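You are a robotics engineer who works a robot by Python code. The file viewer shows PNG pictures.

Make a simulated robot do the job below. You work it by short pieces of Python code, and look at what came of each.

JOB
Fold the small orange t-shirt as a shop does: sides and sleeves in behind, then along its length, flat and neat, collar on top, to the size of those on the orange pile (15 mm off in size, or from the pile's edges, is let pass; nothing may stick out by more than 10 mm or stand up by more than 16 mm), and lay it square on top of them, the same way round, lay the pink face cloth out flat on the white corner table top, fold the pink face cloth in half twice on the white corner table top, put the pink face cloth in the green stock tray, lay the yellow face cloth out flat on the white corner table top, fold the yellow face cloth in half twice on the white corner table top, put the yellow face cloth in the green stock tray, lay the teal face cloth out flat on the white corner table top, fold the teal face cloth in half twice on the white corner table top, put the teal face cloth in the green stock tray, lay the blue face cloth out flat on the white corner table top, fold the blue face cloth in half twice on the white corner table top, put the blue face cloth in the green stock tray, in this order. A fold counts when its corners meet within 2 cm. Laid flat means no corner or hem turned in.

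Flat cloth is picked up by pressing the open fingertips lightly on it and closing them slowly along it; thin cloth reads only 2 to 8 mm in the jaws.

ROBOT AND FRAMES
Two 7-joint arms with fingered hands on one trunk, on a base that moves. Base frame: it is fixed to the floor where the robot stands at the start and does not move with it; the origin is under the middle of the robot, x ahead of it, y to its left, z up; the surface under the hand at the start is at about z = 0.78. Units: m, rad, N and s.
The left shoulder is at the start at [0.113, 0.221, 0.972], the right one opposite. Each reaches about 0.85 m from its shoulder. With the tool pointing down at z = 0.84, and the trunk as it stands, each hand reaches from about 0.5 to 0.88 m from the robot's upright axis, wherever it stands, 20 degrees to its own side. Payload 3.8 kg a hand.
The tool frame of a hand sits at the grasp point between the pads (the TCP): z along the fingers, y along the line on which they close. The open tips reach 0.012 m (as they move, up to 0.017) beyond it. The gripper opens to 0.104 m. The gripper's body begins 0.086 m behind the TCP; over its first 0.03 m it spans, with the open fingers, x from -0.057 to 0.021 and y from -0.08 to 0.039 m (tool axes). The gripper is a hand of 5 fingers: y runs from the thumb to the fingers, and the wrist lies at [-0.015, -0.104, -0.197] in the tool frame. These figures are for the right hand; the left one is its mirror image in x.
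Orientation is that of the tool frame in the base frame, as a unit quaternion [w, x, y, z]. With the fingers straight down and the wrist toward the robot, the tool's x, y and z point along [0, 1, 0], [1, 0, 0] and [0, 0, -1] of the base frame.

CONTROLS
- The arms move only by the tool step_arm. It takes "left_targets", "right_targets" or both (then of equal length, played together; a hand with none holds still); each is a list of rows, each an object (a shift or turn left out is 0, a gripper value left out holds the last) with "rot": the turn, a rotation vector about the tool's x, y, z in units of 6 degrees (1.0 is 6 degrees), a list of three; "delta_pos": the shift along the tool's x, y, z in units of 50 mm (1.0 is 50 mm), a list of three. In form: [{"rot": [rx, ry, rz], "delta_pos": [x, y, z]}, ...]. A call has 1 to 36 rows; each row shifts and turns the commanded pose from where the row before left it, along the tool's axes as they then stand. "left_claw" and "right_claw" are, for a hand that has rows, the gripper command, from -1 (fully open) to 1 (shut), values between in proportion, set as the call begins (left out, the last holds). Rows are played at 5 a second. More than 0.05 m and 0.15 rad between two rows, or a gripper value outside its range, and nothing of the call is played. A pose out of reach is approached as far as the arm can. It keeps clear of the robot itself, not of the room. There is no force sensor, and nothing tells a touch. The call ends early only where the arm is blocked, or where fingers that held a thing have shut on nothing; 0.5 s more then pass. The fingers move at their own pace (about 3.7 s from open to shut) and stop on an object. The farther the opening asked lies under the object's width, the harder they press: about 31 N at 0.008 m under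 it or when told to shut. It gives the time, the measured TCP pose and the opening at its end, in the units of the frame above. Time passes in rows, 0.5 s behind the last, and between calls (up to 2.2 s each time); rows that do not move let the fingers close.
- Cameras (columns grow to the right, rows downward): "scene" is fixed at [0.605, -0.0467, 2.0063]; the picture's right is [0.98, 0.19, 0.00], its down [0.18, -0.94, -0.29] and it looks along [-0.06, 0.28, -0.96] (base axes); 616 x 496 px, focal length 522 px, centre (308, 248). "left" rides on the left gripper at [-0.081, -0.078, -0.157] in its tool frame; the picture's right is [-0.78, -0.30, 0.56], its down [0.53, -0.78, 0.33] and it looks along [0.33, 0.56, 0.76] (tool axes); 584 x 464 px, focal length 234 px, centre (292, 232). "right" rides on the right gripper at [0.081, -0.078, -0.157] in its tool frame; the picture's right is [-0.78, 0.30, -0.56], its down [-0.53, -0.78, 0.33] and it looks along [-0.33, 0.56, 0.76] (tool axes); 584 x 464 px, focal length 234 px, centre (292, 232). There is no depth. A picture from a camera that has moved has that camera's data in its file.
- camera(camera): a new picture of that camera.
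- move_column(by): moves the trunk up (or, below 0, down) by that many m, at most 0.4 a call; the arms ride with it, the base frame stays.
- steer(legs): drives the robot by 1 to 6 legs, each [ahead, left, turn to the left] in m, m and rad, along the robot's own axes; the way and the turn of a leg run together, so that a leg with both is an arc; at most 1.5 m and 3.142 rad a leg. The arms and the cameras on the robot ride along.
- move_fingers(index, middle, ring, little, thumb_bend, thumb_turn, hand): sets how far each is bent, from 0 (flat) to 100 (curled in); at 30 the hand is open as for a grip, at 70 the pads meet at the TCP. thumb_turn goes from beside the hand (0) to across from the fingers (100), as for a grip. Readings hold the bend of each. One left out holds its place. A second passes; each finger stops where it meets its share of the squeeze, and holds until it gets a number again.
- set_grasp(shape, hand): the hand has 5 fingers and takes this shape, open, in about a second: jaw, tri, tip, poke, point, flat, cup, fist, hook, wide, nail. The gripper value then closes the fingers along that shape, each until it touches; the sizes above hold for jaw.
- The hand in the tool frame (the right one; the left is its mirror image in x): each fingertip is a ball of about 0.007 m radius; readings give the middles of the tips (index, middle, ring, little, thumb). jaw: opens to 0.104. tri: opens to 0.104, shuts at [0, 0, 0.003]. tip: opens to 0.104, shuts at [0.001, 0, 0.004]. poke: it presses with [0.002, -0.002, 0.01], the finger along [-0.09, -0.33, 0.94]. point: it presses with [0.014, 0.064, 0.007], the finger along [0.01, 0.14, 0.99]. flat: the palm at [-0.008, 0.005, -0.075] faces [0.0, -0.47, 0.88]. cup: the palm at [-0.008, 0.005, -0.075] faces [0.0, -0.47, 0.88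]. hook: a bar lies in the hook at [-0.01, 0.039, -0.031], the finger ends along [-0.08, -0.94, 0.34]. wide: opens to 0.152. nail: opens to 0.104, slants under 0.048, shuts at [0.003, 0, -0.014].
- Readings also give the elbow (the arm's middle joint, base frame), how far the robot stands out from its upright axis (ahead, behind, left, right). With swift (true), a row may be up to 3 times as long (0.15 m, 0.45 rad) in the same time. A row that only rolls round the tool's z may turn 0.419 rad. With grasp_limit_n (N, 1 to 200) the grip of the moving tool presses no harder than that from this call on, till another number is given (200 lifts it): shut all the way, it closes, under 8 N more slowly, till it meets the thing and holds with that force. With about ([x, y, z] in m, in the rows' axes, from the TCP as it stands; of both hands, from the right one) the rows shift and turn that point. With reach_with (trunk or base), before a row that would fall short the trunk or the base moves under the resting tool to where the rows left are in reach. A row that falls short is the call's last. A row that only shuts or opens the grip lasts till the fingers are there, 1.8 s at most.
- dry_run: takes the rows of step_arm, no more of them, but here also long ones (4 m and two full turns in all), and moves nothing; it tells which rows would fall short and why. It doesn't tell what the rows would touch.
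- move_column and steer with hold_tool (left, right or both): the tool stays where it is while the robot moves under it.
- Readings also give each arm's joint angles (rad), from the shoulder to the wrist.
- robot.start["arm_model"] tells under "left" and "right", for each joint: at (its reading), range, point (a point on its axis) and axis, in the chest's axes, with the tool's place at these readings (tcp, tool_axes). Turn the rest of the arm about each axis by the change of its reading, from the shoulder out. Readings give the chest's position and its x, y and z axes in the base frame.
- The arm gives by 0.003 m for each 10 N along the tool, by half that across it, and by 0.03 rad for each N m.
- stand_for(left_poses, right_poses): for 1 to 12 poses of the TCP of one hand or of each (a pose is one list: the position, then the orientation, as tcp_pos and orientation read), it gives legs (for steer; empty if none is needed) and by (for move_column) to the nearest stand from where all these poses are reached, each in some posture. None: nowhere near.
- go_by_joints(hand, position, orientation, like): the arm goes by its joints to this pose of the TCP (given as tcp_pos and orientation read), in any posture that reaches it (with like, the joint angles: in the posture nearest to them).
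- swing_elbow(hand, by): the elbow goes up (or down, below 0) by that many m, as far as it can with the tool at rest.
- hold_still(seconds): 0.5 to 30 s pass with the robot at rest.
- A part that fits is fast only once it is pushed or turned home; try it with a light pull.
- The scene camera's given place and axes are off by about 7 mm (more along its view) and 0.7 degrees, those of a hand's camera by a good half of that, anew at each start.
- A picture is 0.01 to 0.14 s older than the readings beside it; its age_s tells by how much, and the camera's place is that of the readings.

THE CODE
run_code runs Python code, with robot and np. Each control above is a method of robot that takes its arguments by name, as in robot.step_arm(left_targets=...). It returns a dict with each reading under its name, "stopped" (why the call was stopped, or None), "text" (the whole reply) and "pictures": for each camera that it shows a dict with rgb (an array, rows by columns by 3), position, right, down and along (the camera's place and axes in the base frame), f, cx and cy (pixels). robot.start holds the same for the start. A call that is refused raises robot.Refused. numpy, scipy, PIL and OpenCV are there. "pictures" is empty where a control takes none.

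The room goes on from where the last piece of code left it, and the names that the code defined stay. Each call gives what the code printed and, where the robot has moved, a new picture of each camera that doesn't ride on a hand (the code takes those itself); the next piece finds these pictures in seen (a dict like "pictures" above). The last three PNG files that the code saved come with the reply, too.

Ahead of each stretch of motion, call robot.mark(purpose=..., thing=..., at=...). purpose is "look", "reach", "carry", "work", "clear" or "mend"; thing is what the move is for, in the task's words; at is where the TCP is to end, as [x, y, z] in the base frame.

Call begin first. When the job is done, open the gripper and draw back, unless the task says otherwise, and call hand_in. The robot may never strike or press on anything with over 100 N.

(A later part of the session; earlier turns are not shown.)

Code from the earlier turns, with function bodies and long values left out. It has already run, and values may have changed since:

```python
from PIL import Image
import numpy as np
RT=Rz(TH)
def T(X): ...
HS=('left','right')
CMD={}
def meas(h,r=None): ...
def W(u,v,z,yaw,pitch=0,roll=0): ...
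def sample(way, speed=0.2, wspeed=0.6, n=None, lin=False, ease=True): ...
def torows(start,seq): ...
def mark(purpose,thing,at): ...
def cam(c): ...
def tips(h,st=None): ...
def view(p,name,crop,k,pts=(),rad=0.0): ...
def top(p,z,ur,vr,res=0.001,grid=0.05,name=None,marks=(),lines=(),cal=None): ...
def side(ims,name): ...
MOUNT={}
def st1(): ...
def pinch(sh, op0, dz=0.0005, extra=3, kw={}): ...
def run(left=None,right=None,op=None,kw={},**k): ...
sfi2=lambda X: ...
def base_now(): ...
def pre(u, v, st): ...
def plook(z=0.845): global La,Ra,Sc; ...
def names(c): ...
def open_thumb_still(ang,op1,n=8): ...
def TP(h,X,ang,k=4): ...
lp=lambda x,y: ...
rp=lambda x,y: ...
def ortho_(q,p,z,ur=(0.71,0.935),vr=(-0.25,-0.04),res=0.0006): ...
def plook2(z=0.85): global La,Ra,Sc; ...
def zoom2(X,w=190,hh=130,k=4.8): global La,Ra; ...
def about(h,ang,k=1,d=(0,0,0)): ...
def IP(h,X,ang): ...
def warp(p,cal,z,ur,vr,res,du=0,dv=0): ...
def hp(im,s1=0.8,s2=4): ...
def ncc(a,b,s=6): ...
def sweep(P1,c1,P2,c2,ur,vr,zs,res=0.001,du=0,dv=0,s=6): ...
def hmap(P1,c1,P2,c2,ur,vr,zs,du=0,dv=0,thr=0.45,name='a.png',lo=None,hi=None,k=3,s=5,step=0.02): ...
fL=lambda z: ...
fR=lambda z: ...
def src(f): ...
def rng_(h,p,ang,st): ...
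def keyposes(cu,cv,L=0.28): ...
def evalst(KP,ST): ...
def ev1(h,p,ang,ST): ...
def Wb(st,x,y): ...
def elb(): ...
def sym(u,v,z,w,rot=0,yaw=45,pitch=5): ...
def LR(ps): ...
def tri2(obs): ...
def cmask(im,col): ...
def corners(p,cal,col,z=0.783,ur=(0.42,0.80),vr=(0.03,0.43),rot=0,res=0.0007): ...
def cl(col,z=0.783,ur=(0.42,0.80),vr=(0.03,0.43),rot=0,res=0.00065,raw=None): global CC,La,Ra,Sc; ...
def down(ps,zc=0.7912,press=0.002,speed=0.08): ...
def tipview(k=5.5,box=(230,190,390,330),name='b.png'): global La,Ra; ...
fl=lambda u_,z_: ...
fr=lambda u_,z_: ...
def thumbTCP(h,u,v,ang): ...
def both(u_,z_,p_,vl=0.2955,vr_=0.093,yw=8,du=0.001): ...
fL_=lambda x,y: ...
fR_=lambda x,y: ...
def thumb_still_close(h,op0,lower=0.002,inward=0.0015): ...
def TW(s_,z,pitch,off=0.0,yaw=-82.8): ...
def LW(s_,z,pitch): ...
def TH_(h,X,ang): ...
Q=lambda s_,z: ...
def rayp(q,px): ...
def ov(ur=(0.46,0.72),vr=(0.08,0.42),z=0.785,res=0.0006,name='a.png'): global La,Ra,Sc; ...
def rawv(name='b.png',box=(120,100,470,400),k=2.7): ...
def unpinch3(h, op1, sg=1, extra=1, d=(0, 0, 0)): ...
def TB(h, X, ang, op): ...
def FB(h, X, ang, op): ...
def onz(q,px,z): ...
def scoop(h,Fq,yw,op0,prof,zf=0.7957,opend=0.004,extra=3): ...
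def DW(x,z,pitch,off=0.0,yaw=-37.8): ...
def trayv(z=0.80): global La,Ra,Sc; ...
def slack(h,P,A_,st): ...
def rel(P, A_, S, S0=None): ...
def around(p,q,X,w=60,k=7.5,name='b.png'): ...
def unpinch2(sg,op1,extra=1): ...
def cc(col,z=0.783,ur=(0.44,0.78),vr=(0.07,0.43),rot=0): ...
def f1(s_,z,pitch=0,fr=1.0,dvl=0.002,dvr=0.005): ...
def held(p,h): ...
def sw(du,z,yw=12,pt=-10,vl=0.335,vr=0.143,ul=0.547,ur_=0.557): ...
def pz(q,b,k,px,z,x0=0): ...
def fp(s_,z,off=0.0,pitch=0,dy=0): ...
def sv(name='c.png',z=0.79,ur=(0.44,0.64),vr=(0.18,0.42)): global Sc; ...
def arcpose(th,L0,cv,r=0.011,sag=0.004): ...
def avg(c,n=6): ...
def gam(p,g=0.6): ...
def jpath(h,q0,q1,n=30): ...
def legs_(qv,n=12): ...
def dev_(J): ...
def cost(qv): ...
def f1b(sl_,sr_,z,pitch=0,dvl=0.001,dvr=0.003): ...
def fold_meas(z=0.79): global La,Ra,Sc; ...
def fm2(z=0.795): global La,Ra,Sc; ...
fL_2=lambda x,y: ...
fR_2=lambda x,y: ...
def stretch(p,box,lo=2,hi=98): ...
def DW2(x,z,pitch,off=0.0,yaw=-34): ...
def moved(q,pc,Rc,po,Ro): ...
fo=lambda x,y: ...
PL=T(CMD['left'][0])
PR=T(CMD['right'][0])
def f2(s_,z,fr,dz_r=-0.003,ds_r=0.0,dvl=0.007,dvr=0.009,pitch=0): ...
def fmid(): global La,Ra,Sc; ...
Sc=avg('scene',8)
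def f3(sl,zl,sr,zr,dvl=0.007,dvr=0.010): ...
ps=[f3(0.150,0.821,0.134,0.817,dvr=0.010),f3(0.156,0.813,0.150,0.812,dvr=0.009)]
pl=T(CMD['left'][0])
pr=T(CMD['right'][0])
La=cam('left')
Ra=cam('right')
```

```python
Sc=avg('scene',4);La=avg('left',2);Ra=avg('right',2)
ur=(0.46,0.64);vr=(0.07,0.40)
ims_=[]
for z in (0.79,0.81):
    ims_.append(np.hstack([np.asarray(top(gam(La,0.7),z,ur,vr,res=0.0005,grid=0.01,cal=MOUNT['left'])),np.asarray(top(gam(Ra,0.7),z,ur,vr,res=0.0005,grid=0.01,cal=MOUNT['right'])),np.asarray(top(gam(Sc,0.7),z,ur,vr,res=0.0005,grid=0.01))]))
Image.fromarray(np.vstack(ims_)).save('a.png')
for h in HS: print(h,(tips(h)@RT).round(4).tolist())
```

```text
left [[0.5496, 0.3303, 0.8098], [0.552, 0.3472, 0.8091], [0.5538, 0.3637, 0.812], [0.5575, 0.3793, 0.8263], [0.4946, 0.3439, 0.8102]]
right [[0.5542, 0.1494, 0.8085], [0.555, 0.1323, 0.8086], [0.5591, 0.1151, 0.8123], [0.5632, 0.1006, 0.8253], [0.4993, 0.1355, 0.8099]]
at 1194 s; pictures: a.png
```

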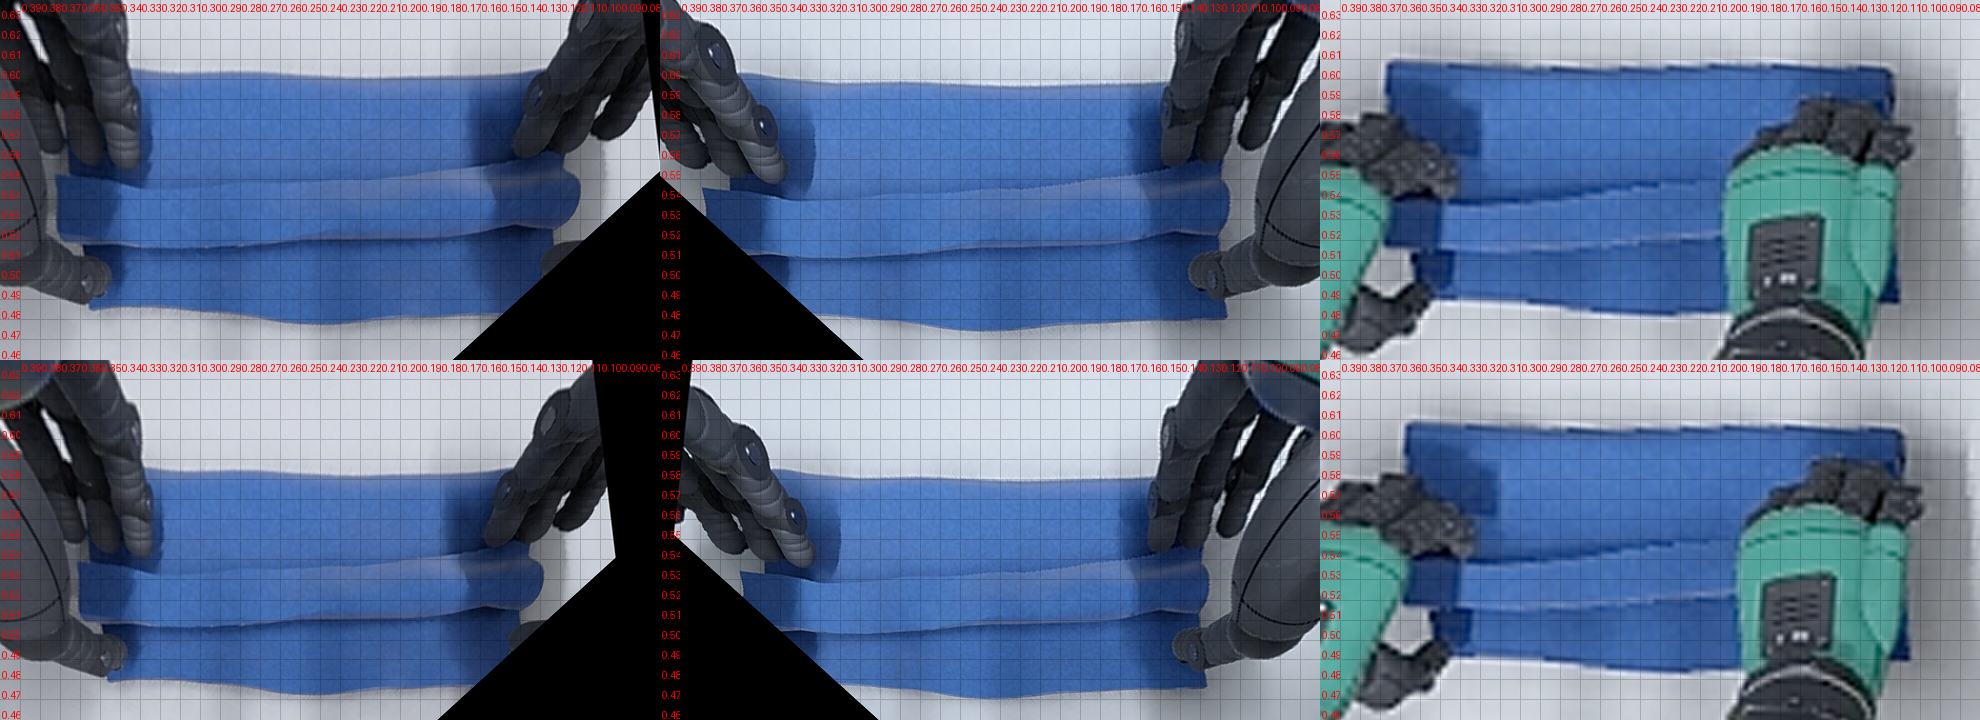

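```python
ps=[(W(pl[0]-0.004,pl[1],0.805,-8,0,0),W(pr[0]-0.002,pr[1],0.803,8,0,0)),(W(pl[0]-0.022,pl[1],0.804,-8,0,0),W(pr[0]-0.022,pr[1],0.803,8,0,0)),(W(pl[0]-0.037,pl[1],0.812,-8,0,0),W(pr[0]-0.040,pr[1],0.810,8,0,0))]
mark('work','blue face cloth',ps[-1][0])
run(**LR(ps),speed=0.05);st1();elb()
La=cam('left');Ra=cam('right')
side([view(gam(La,0.6),'b.png',(120,100,470,400),2.7),view(gam(Ra,0.6),'b.png',(114,100,464,400),2.7)],'b.png')
```

```text
l cz 0.8120 err [ 1.1 -0.1  0.9] op 0.0423 tipz [0.8095 0.8088 0.8097] b [54.0, 54.0, 55.0, 55.0, 53.0, 100.0] | r cz 0.8100 err [ 0.5 -0.6  0.2] op 0.0411 tipz [0.806  0.8061 0.8074] b [54.0, 54.0, 54.0, 55.0, 53.0, 100.0]
l elbow [0.145 0.594 1.045] r elbow [ 0.286 -0.202  0.959]
at 1195 s; pictures: scene, b.png
```

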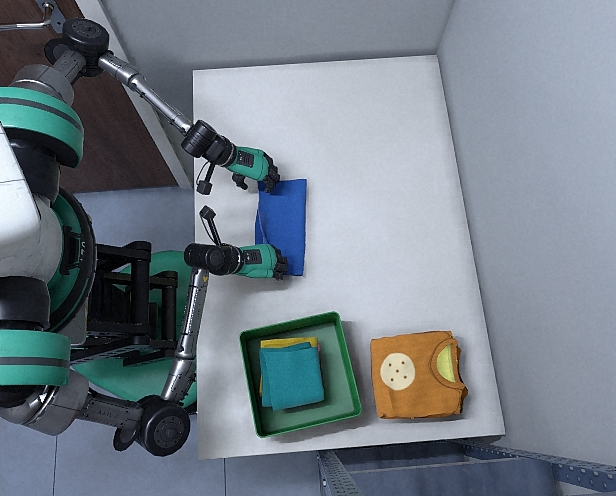

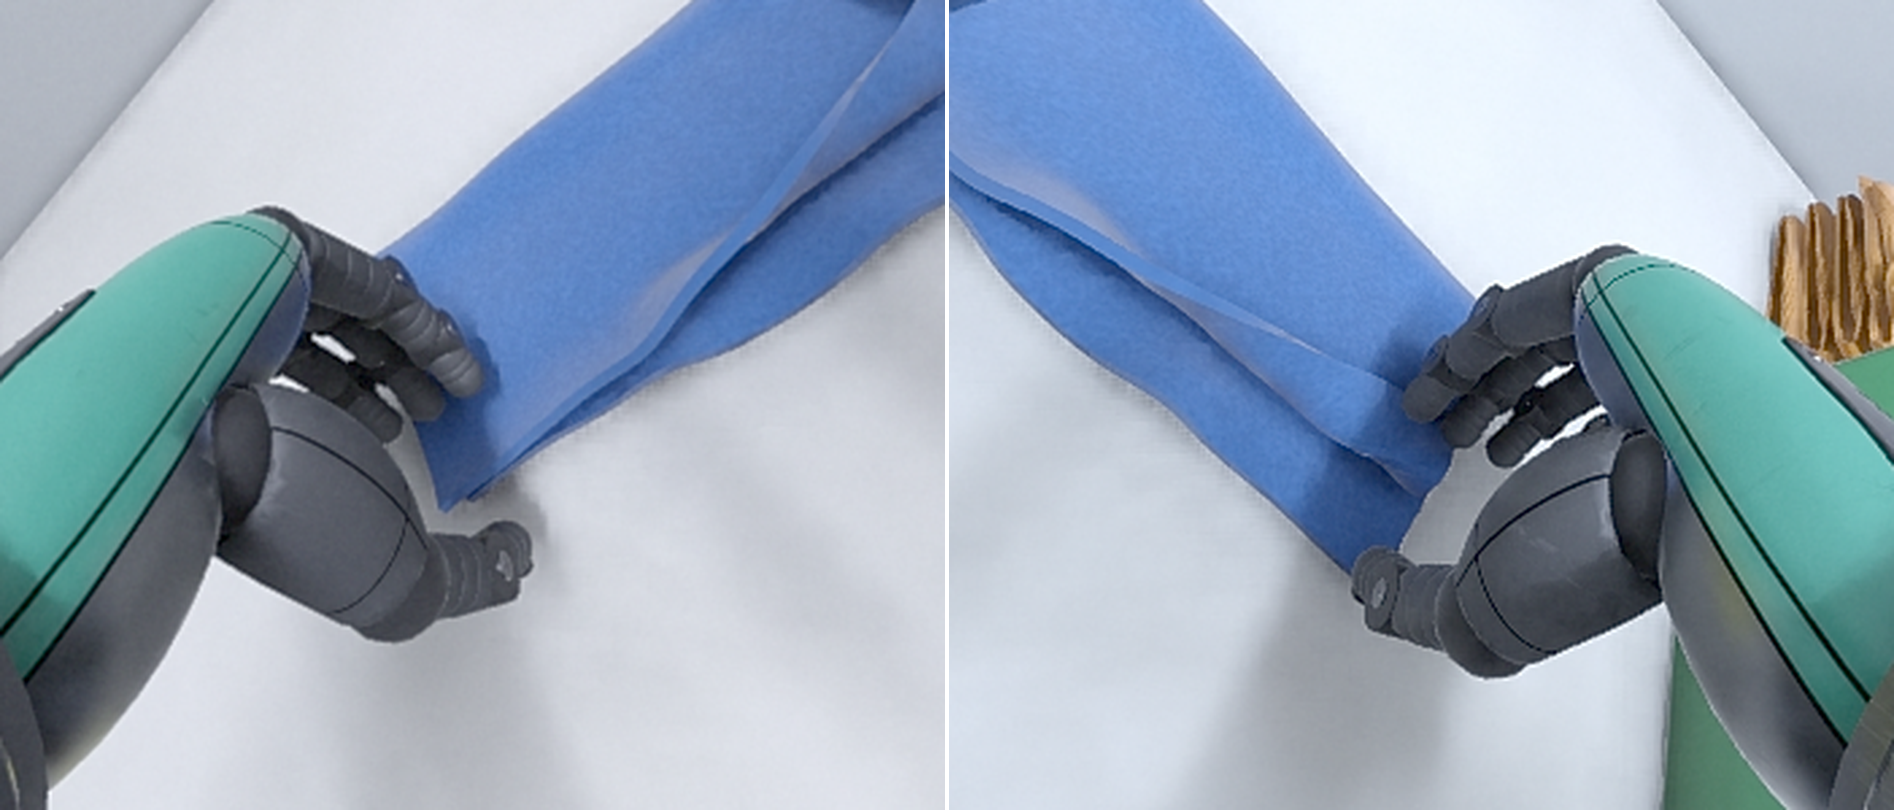

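```python
Sc=avg('scene',4);La=avg('left',2);Ra=avg('right',2)
ur=(0.43,0.63);vr=(0.07,0.40)
ims_=[]
for z in (0.785,0.805):
    ims_.append(np.hstack([np.asarray(top(gam(La,0.7),z,ur,vr,res=0.0005,grid=0.01,cal=MOUNT['left'])),np.asarray(top(gam(Ra,0.7),z,ur,vr,res=0.0005,grid=0.01,cal=MOUNT['right'])),np.asarray(top(gam(Sc,0.7),z,ur,vr,res=0.0005,grid=0.01))]))
Image.fromarray(np.vstack(ims_)).save('a.png')
for h in HS: print(h,(tips(h)@RT).round(4).tolist())
side([view(gam(La,0.55),'b.png',(380,60,584,200),4.5),view(gam(Ra,0.55),'b.png',(200,200,340,330),6)],'b.png')
```

```text
left [[0.5128, 0.3304, 0.8095], [0.5152, 0.3473, 0.8088], [0.517, 0.3638, 0.8117], [0.5217, 0.3792, 0.8257], [0.4578, 0.344, 0.8097]]
right [[0.5141, 0.1484, 0.806], [0.5148, 0.1314, 0.8061], [0.5188, 0.1142, 0.8097], [0.5229, 0.0996, 0.8227], [0.4591, 0.1347, 0.8074]]
at 1195 s; pictures: a.png, b.png
```

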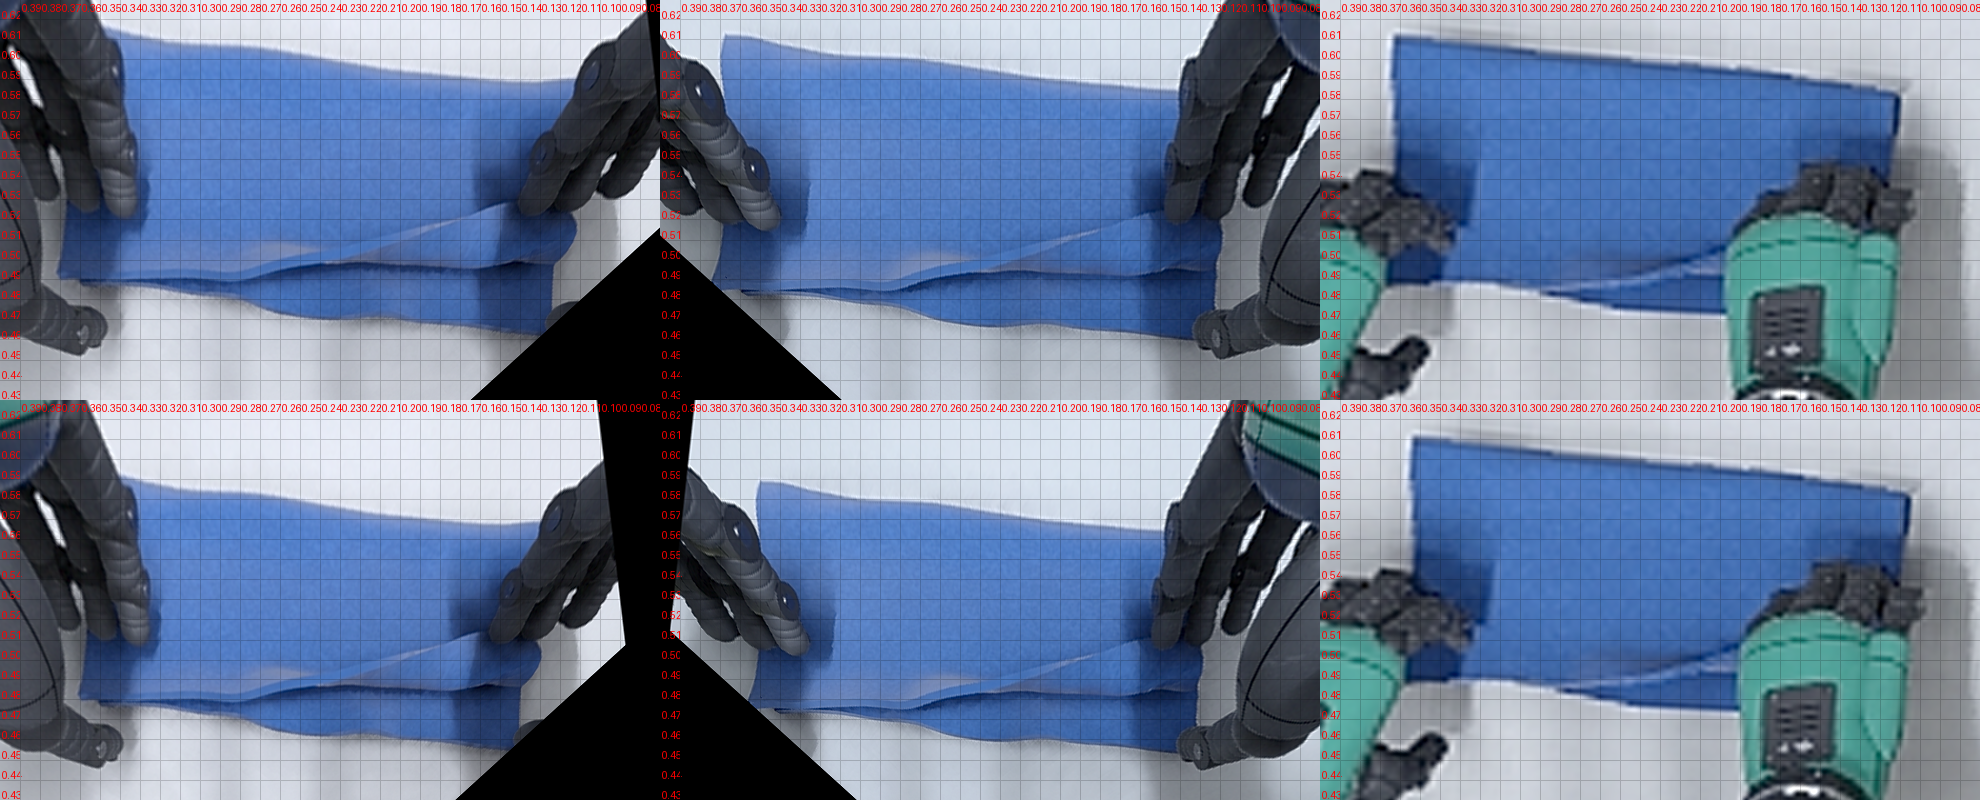

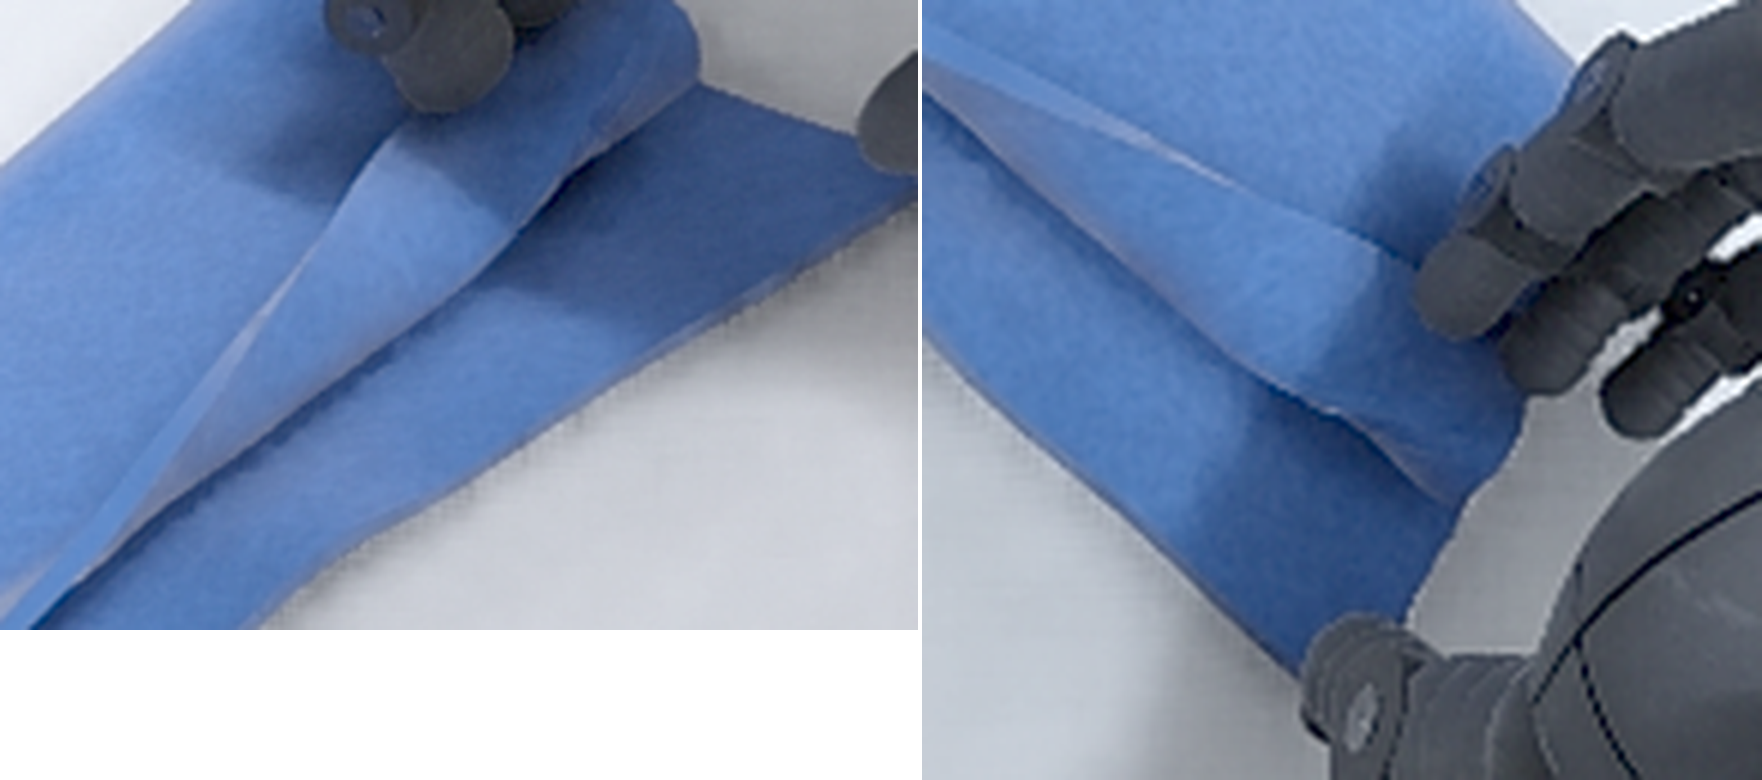

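```python
pl=T(CMD['left'][0]);pr=T(CMD['right'][0])
ps=[(W(pl[0]+0.002,pl[1],0.835,-8,0,0),W(pr[0]-0.003,pr[1],0.832,8,0,0)),(W(pl[0]+0.012,pl[1]-0.003,0.862,-8,0,0),W(pr[0]-0.002,pr[1]-0.002,0.858,8,0,0))]
mark('clear','blue face cloth',ps[-1][0])
run(**LR(ps),speed=0.07);st1();elb()
def fm1(ur=(0.43,0.63),vr=(0.07,0.40),z=0.787):
    global Sc,La,Ra
    Sc=avg('scene',4);La=avg('left',2);Ra=avg('right',2)
    side([top(gam(La,0.7),z,ur,vr,res=0.0005,grid=0.01,cal=MOUNT['left']),top(gam(Ra,0.7),z,ur,vr,res=0.0005,grid=0.01,cal=MOUNT['right']),top(gam(Sc,0.7),z,ur,vr,res=0.0005,grid=0.01)],'a.png')
    side([view(gam(La,0.6),'b.png',(200,80,550,380),2.7),view(gam(Ra,0.6),'b.png',(34,80,384,380),2.7)],'b.png')
fm1()
```

```text
l cz 0.8620 err [ 1.3 -0.3  0.6] op 0.0423 tipz [0.8591 0.8584 0.8595] b [54.0, 54.0, 55.0, 55.0, 53.0, 100.0] | r cz 0.8580 err [ 0.8 -0.5  0.2] op 0.0411 tipz [0.854  0.8541 0.8554] b [54.0, 54.0, 54.0, 55.0, 53.0, 100.0]
l elbow [0.159 0.594 1.052] r elbow [ 0.299 -0.2    0.971]
at 1197 s; pictures: scene, a.png, b.png
```

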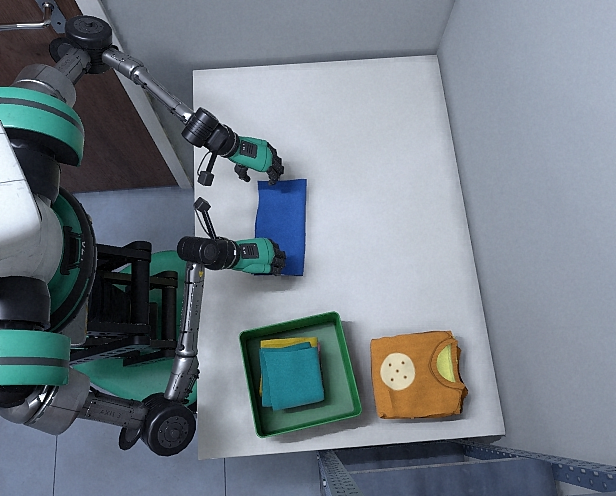

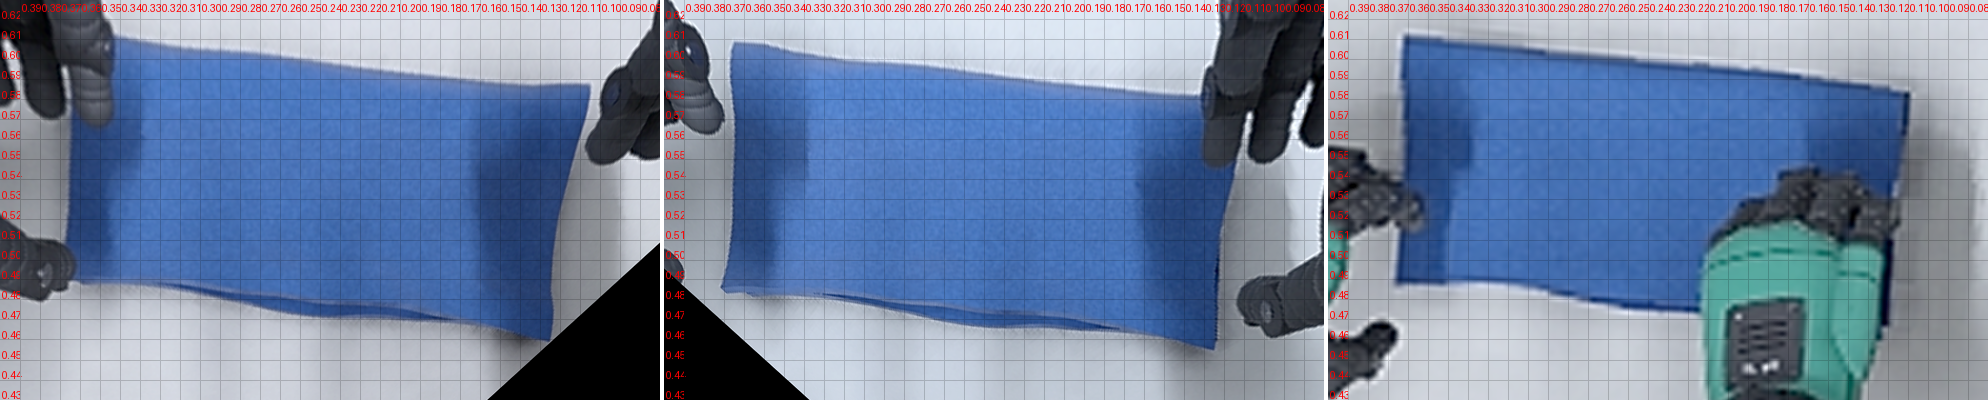

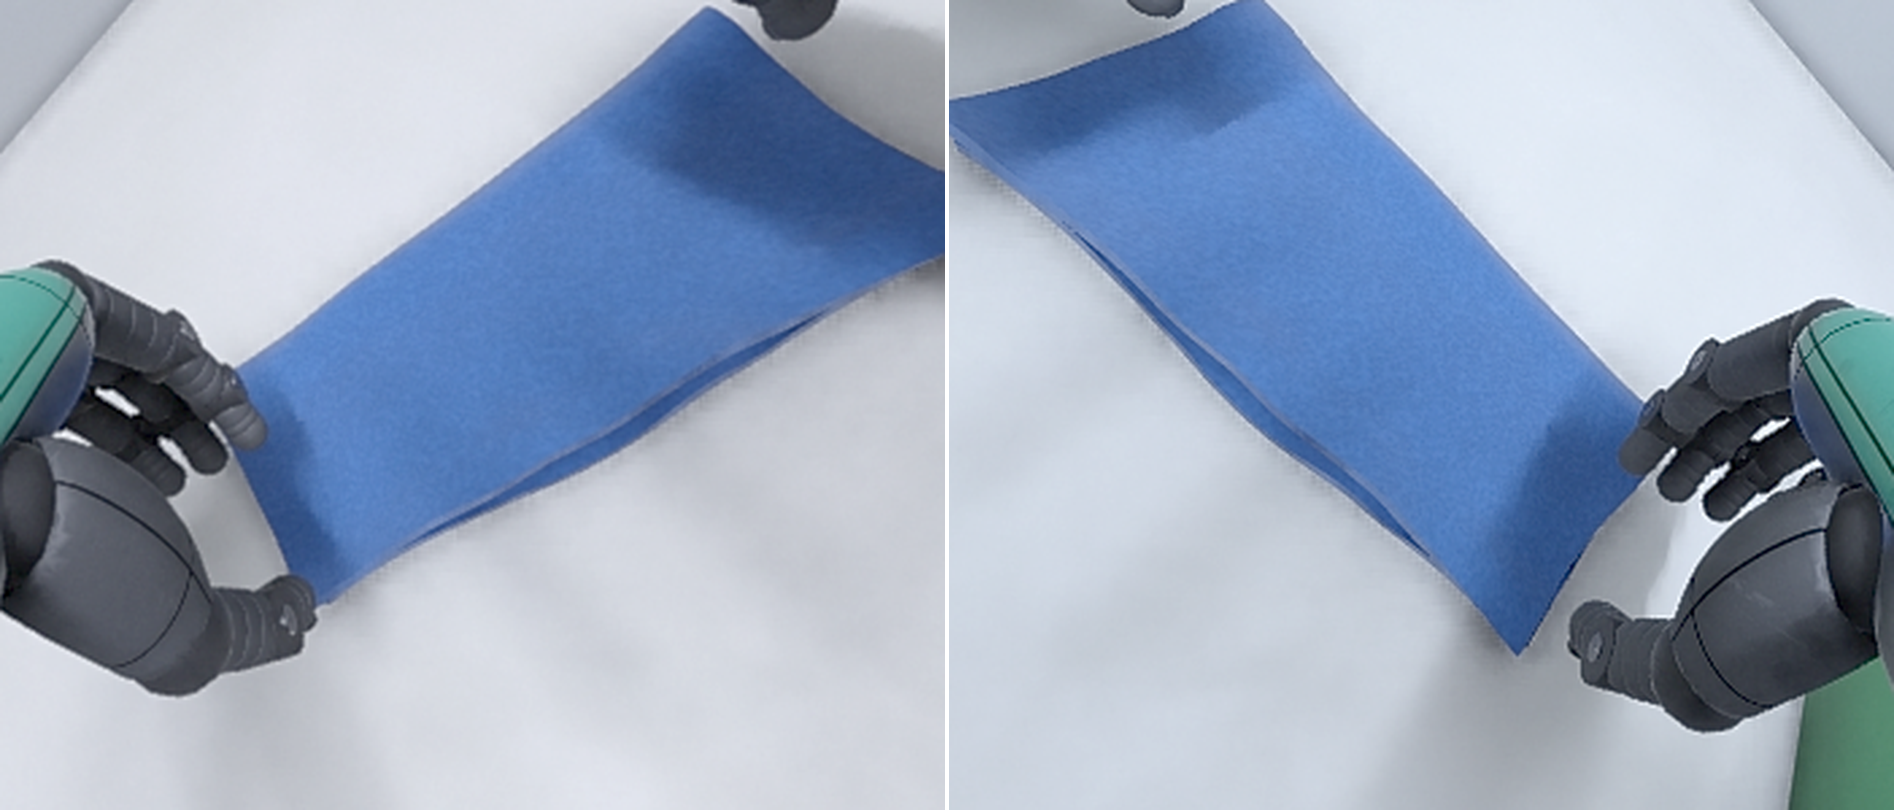

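```python
YW=-96;ax=np.array([0.106,0.994])
hv=TB('left',(0.516,0.171,0.806),(YW,-2,0),0.0406);print(T(hv[0]))
wr=[W(0.49,0.10,0.905,22),W(0.49,0.01,0.95,46,5),W(0.49,-0.075,0.96,70,8),W(0.49,-0.075,0.96,70,8)]
wl=[W(0.503,0.325,0.868,-25,0,0),W(0.51,0.27,0.868,-55,0,0),W(0.514,0.185,0.85,-85,-1,0),hv]
seq=sample({'left':wl,'right':wr},speed=0.13)
def hpts(p,sx):
    L=[(0,0,0),(0,0.03,0),(0,-0.03,0),(-0.04*sx,0.05,-0.03),(0,0.03,-0.09),(0,-0.05,-0.09),(-0.015*sx,-0.104,-0.197),(0.081*sx,-0.078,-0.157)]
    return np.array([p[0]+p[1]@np.array(l) for l in L])
print(len(seq['left']),[round(float(np.min(np.linalg.norm(hpts(a,-1)[:,None]-hpts(b,1)[None],axis=2))),3) for a,b in zip(seq['left'],seq['right'])])
N=len(seq['left']);idx=list(range(N))
print(robot.dry_run(**{h+'_targets':torows(CMD[h],[seq[h][i] for i in idx]) for h in seq})['text'][:400])
```

```text
[0.5122894  0.14341773 0.80954643]
16 [0.074, 0.097, 0.128, 0.162, 0.196, 0.212, 0.213, 0.215, 0.216, 0.219, 0.219, 0.214, 0.199, 0.183, 0.174, 0.171]
every row is in reach
left fingertips at the last pose, as now bent (base frame): [[0.455, 0.247, 0.805], [0.472, 0.249, 0.805], [0.487, 0.253, 0.808], [0.504, 0.252, 0.822], [0.451, 0.303, 0.808]]
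right fingertips at the last pose, as now bent (base frame): [[0.489, 0.087, 0.96], [0.506, 0.085, 0.96], [0.523, 0.084, 0.964], [0.538, 0.083, 0.977], [0.491, 0.031, 0.953]]
at 1197 s; pictures: scene
```

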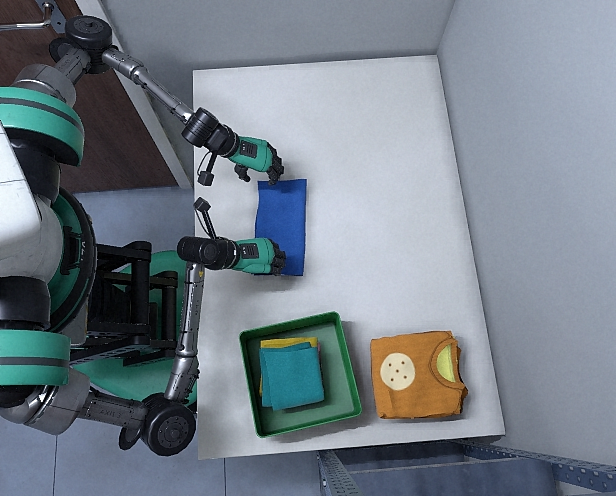

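```python
mark('reach','blue face cloth',hv)
run(left=wl,right=wr,op={'left':0.0406},speed=0.13);st1();elb()
print((tips('left')@RT).round(4).tolist())
fm1(ur=(0.43,0.63),vr=(0.07,0.40))
```

```text
l cz 0.8095 err [ 0.5 -0.3 -0. ] op 0.0423 tipz [0.805  0.8043 0.8074] b [54.0, 54.0, 55.0, 55.0, 53.0, 100.0] | r cz 0.9600 err [ 0.7 -0.1  0. ] op 0.0411 tipz [0.9599 0.9597 0.9532] b [54.0, 54.0, 54.0, 55.0, 53.0, 100.0]
l elbow [0.294 0.457 0.985] r elbow [ 0.187 -0.382  1.092]
[[0.5036, 0.1162, 0.805], [0.5206, 0.1144, 0.8043], [0.5372, 0.1131, 0.8072], [0.5527, 0.1084, 0.8211], [0.5154, 0.1716, 0.8074]]
at 1200 s; pictures: scene, a.png, b.png
```

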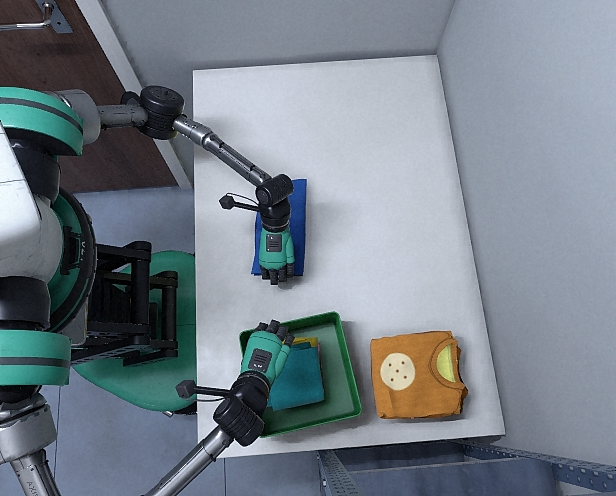

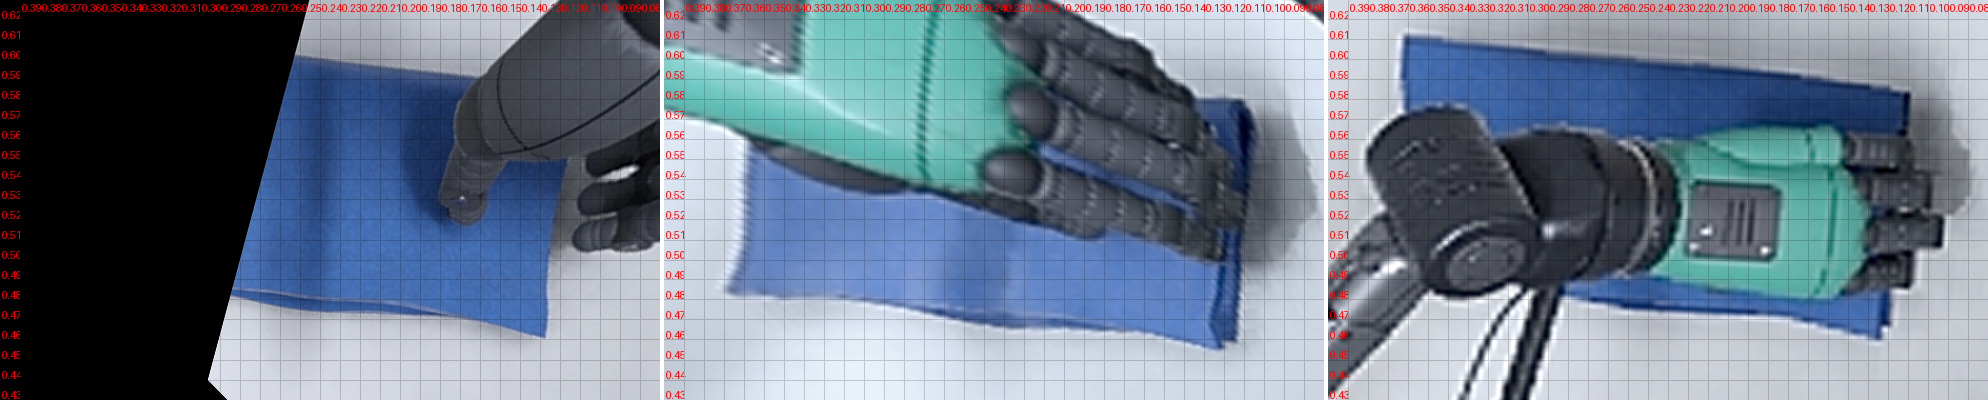

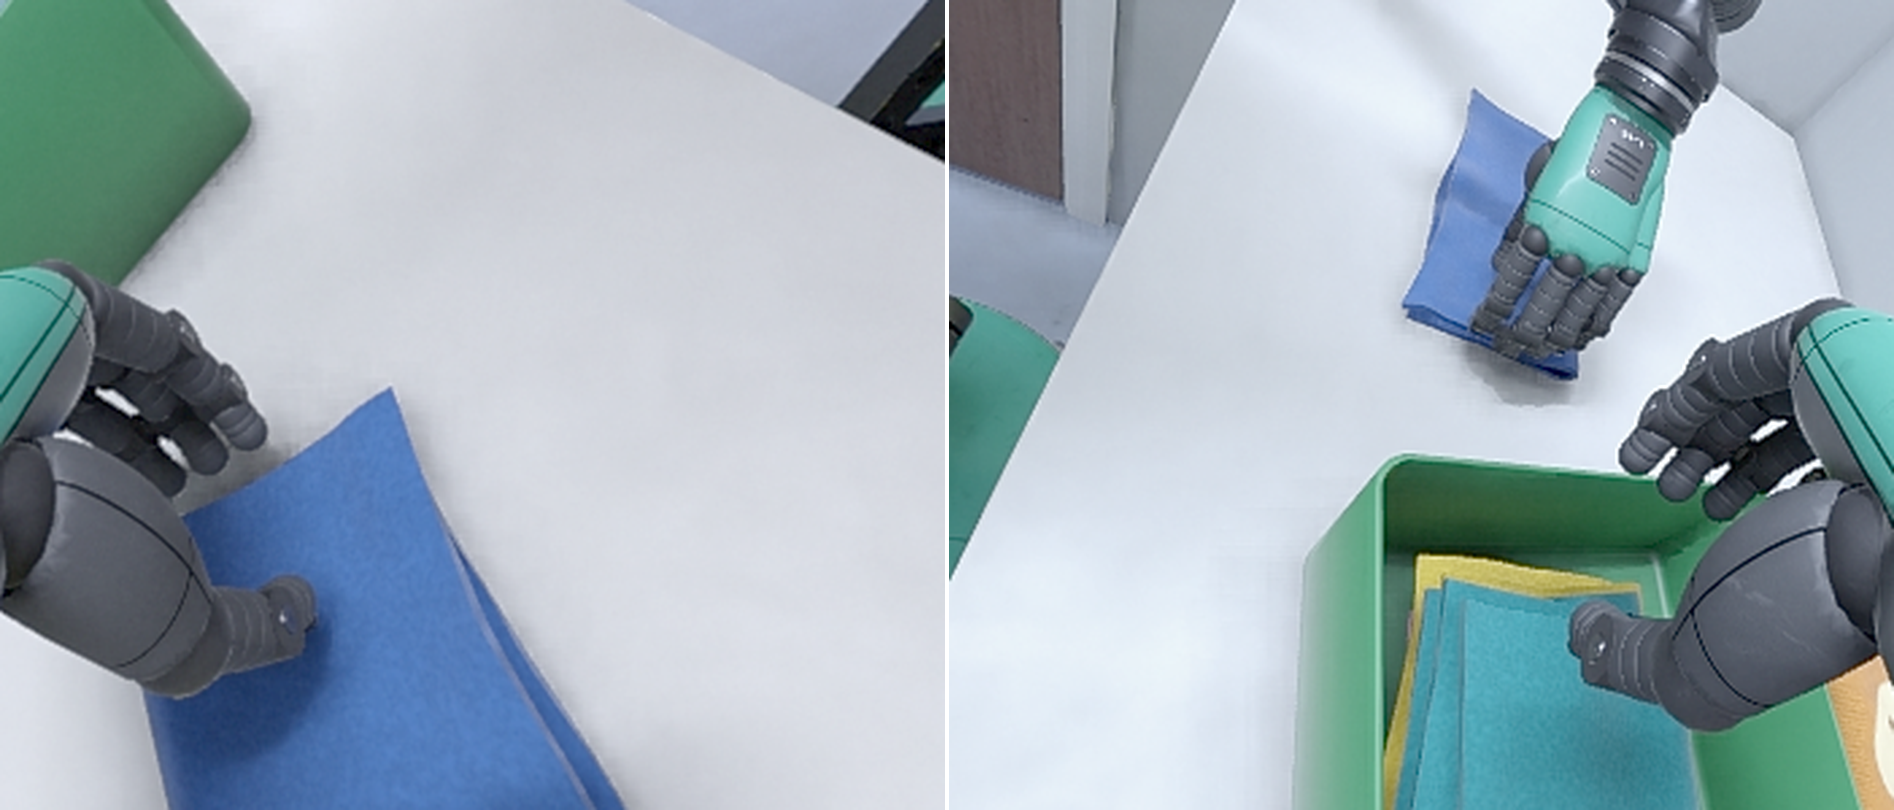

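```python
ERR={h:meas(h)[0]-CMD[h][0] for h in HS}
g=TB('left',(0.5155,0.163,0.7866),(YW,-2,0),0.0406)
mark('reach','blue face cloth',g)
run(left=[TB('left',(0.5155,0.164,0.797),(YW,-2,0),0.0406),g],speed=0.05);st1()
pinch({'left':-1},0.0406,dz=0);st1()
P0=T(CMD['left'][0]);print(P0)
La=avg('left',2);Ra=avg('right',2)
side([view(gam(La,0.55),'b.png',(200,150,420,380),4),view(gam(Ra,0.55),'b.png',(170,110,320,240),7)],'b.png')
```

```text
l cz 0.7902 err [ 0.9 -0.2  1.2] op 0.0424 tipz [0.7868 0.7861 0.7894] b [54.0, 54.0, 55.0, 55.0, 52.0, 100.0] | r cz 0.9600 err [ 0.5 -0.   0.1] op 0.0411 tipz [0.96   0.9598 0.9533] b [54.0, 54.0, 54.0, 55.0, 53.0, 100.0]
l cz 0.7902 err [ 1.5 -1.   2.7] op 0.0 tipz [0.7874 0.7887 0.7894] b [69.0, 70.0, 72.0, 72.0, 67.0, 100.0] | r cz 0.9600 err [0.4 0.  0.1] op 0.0411 tipz [0.96   0.9598 0.9533] b [54.0, 54.0, 54.0, 55.0, 53.0, 100.0]
[0.51405105 0.15425965 0.79017348]
at 1204 s; pictures: scene, b.png
```

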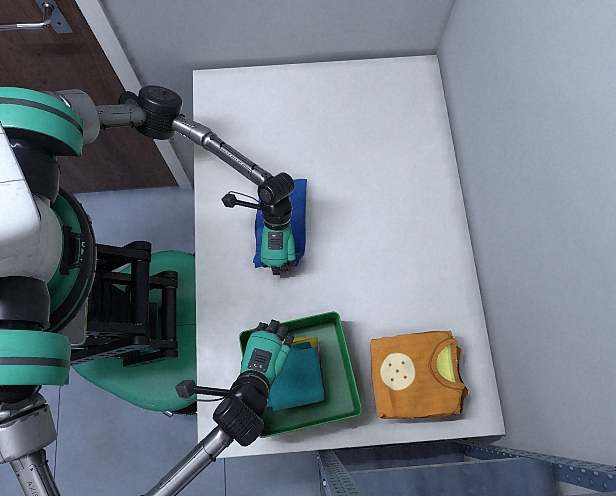

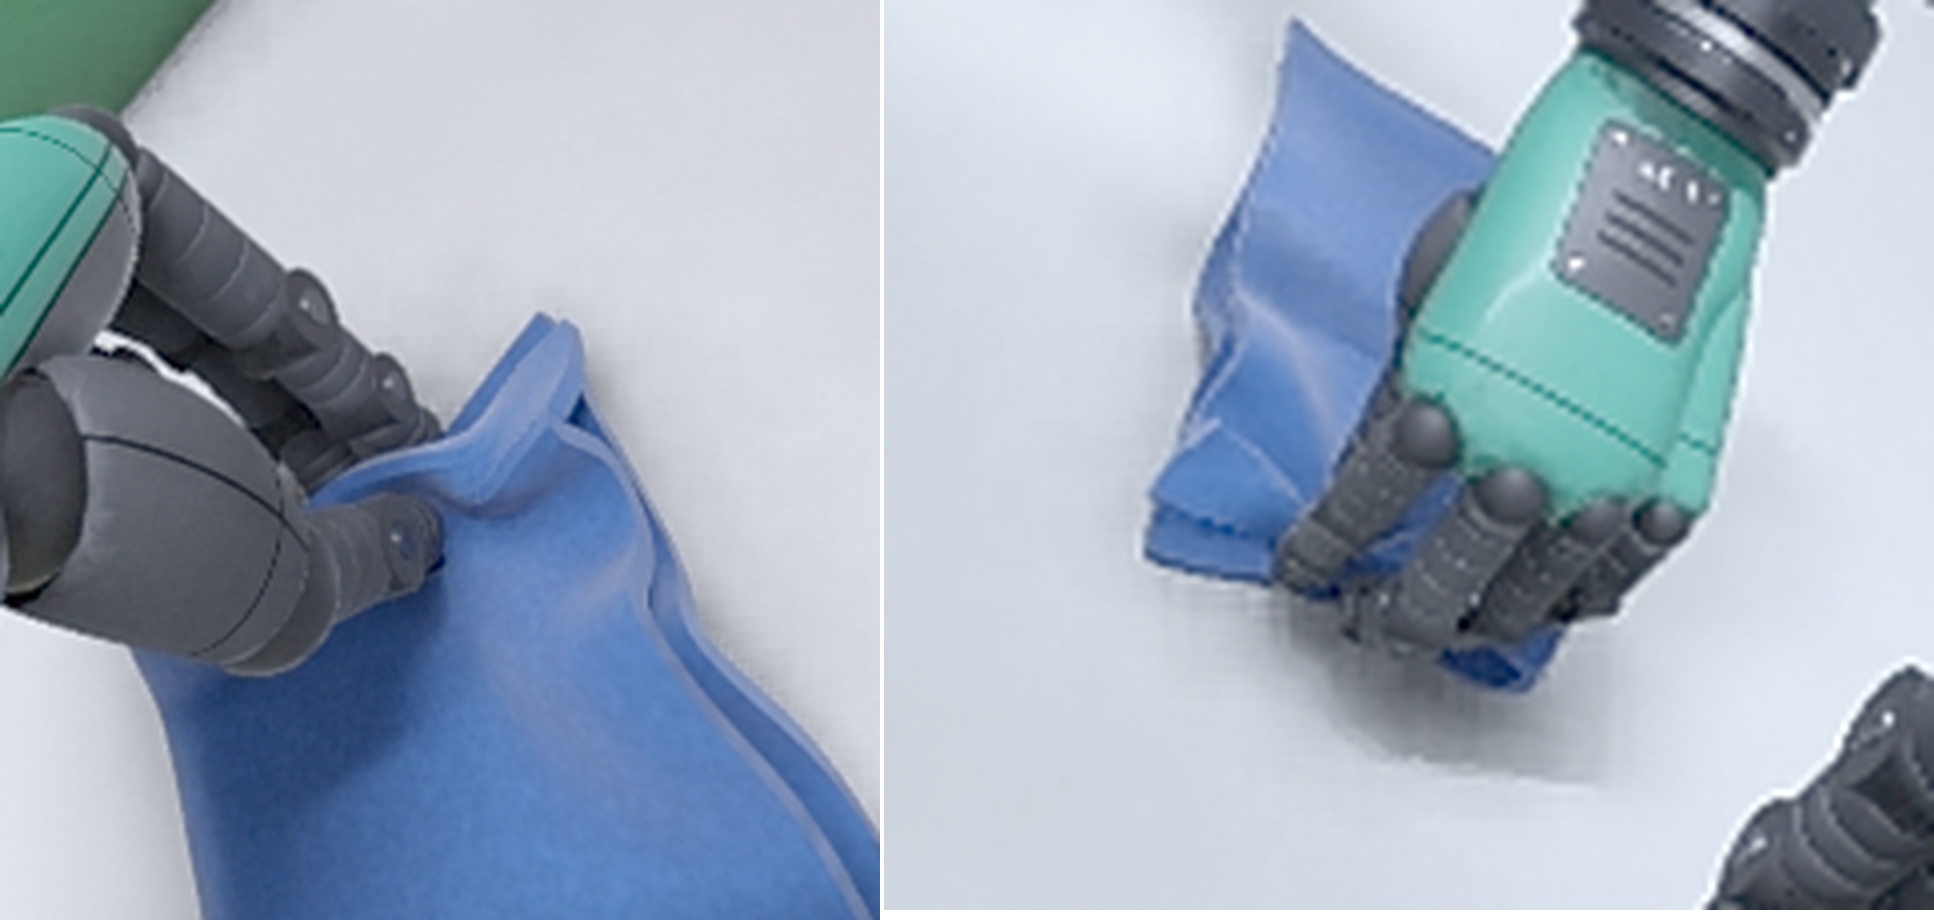

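```python
mark('work','blue face cloth',fp(0.135,0.838,-0.003))
run(left=[fp(0.006,0.812),fp(0.026,0.841,-0.0005),fp(0.055,0.862,-0.001)],speed=0.06);st1();elb()
La=avg('left',2);Ra=avg('right',2)
side([view(gam(La,0.55),'b.png',(200,150,420,380),4),view(gam(Ra,0.55),'b.png',(170,80,320,210),7)],'b.png')
```

```text
l cz 0.8620 err [ 1.  -0.6  0.2] op 0.0 tipz [0.8567 0.8578 0.8581] b [69.0, 70.0, 72.0, 72.0, 68.0, 100.0] | r cz 0.9600 err [ 0.7 -0.1 -0.1] op 0.0411 tipz [0.9598 0.9596 0.9531] b [54.0, 54.0, 54.0, 55.0, 53.0, 100.0]
l elbow [0.283 0.5   1.01 ] r elbow [ 0.187 -0.382  1.092]
at 1206 s; pictures: scene, b.png
```

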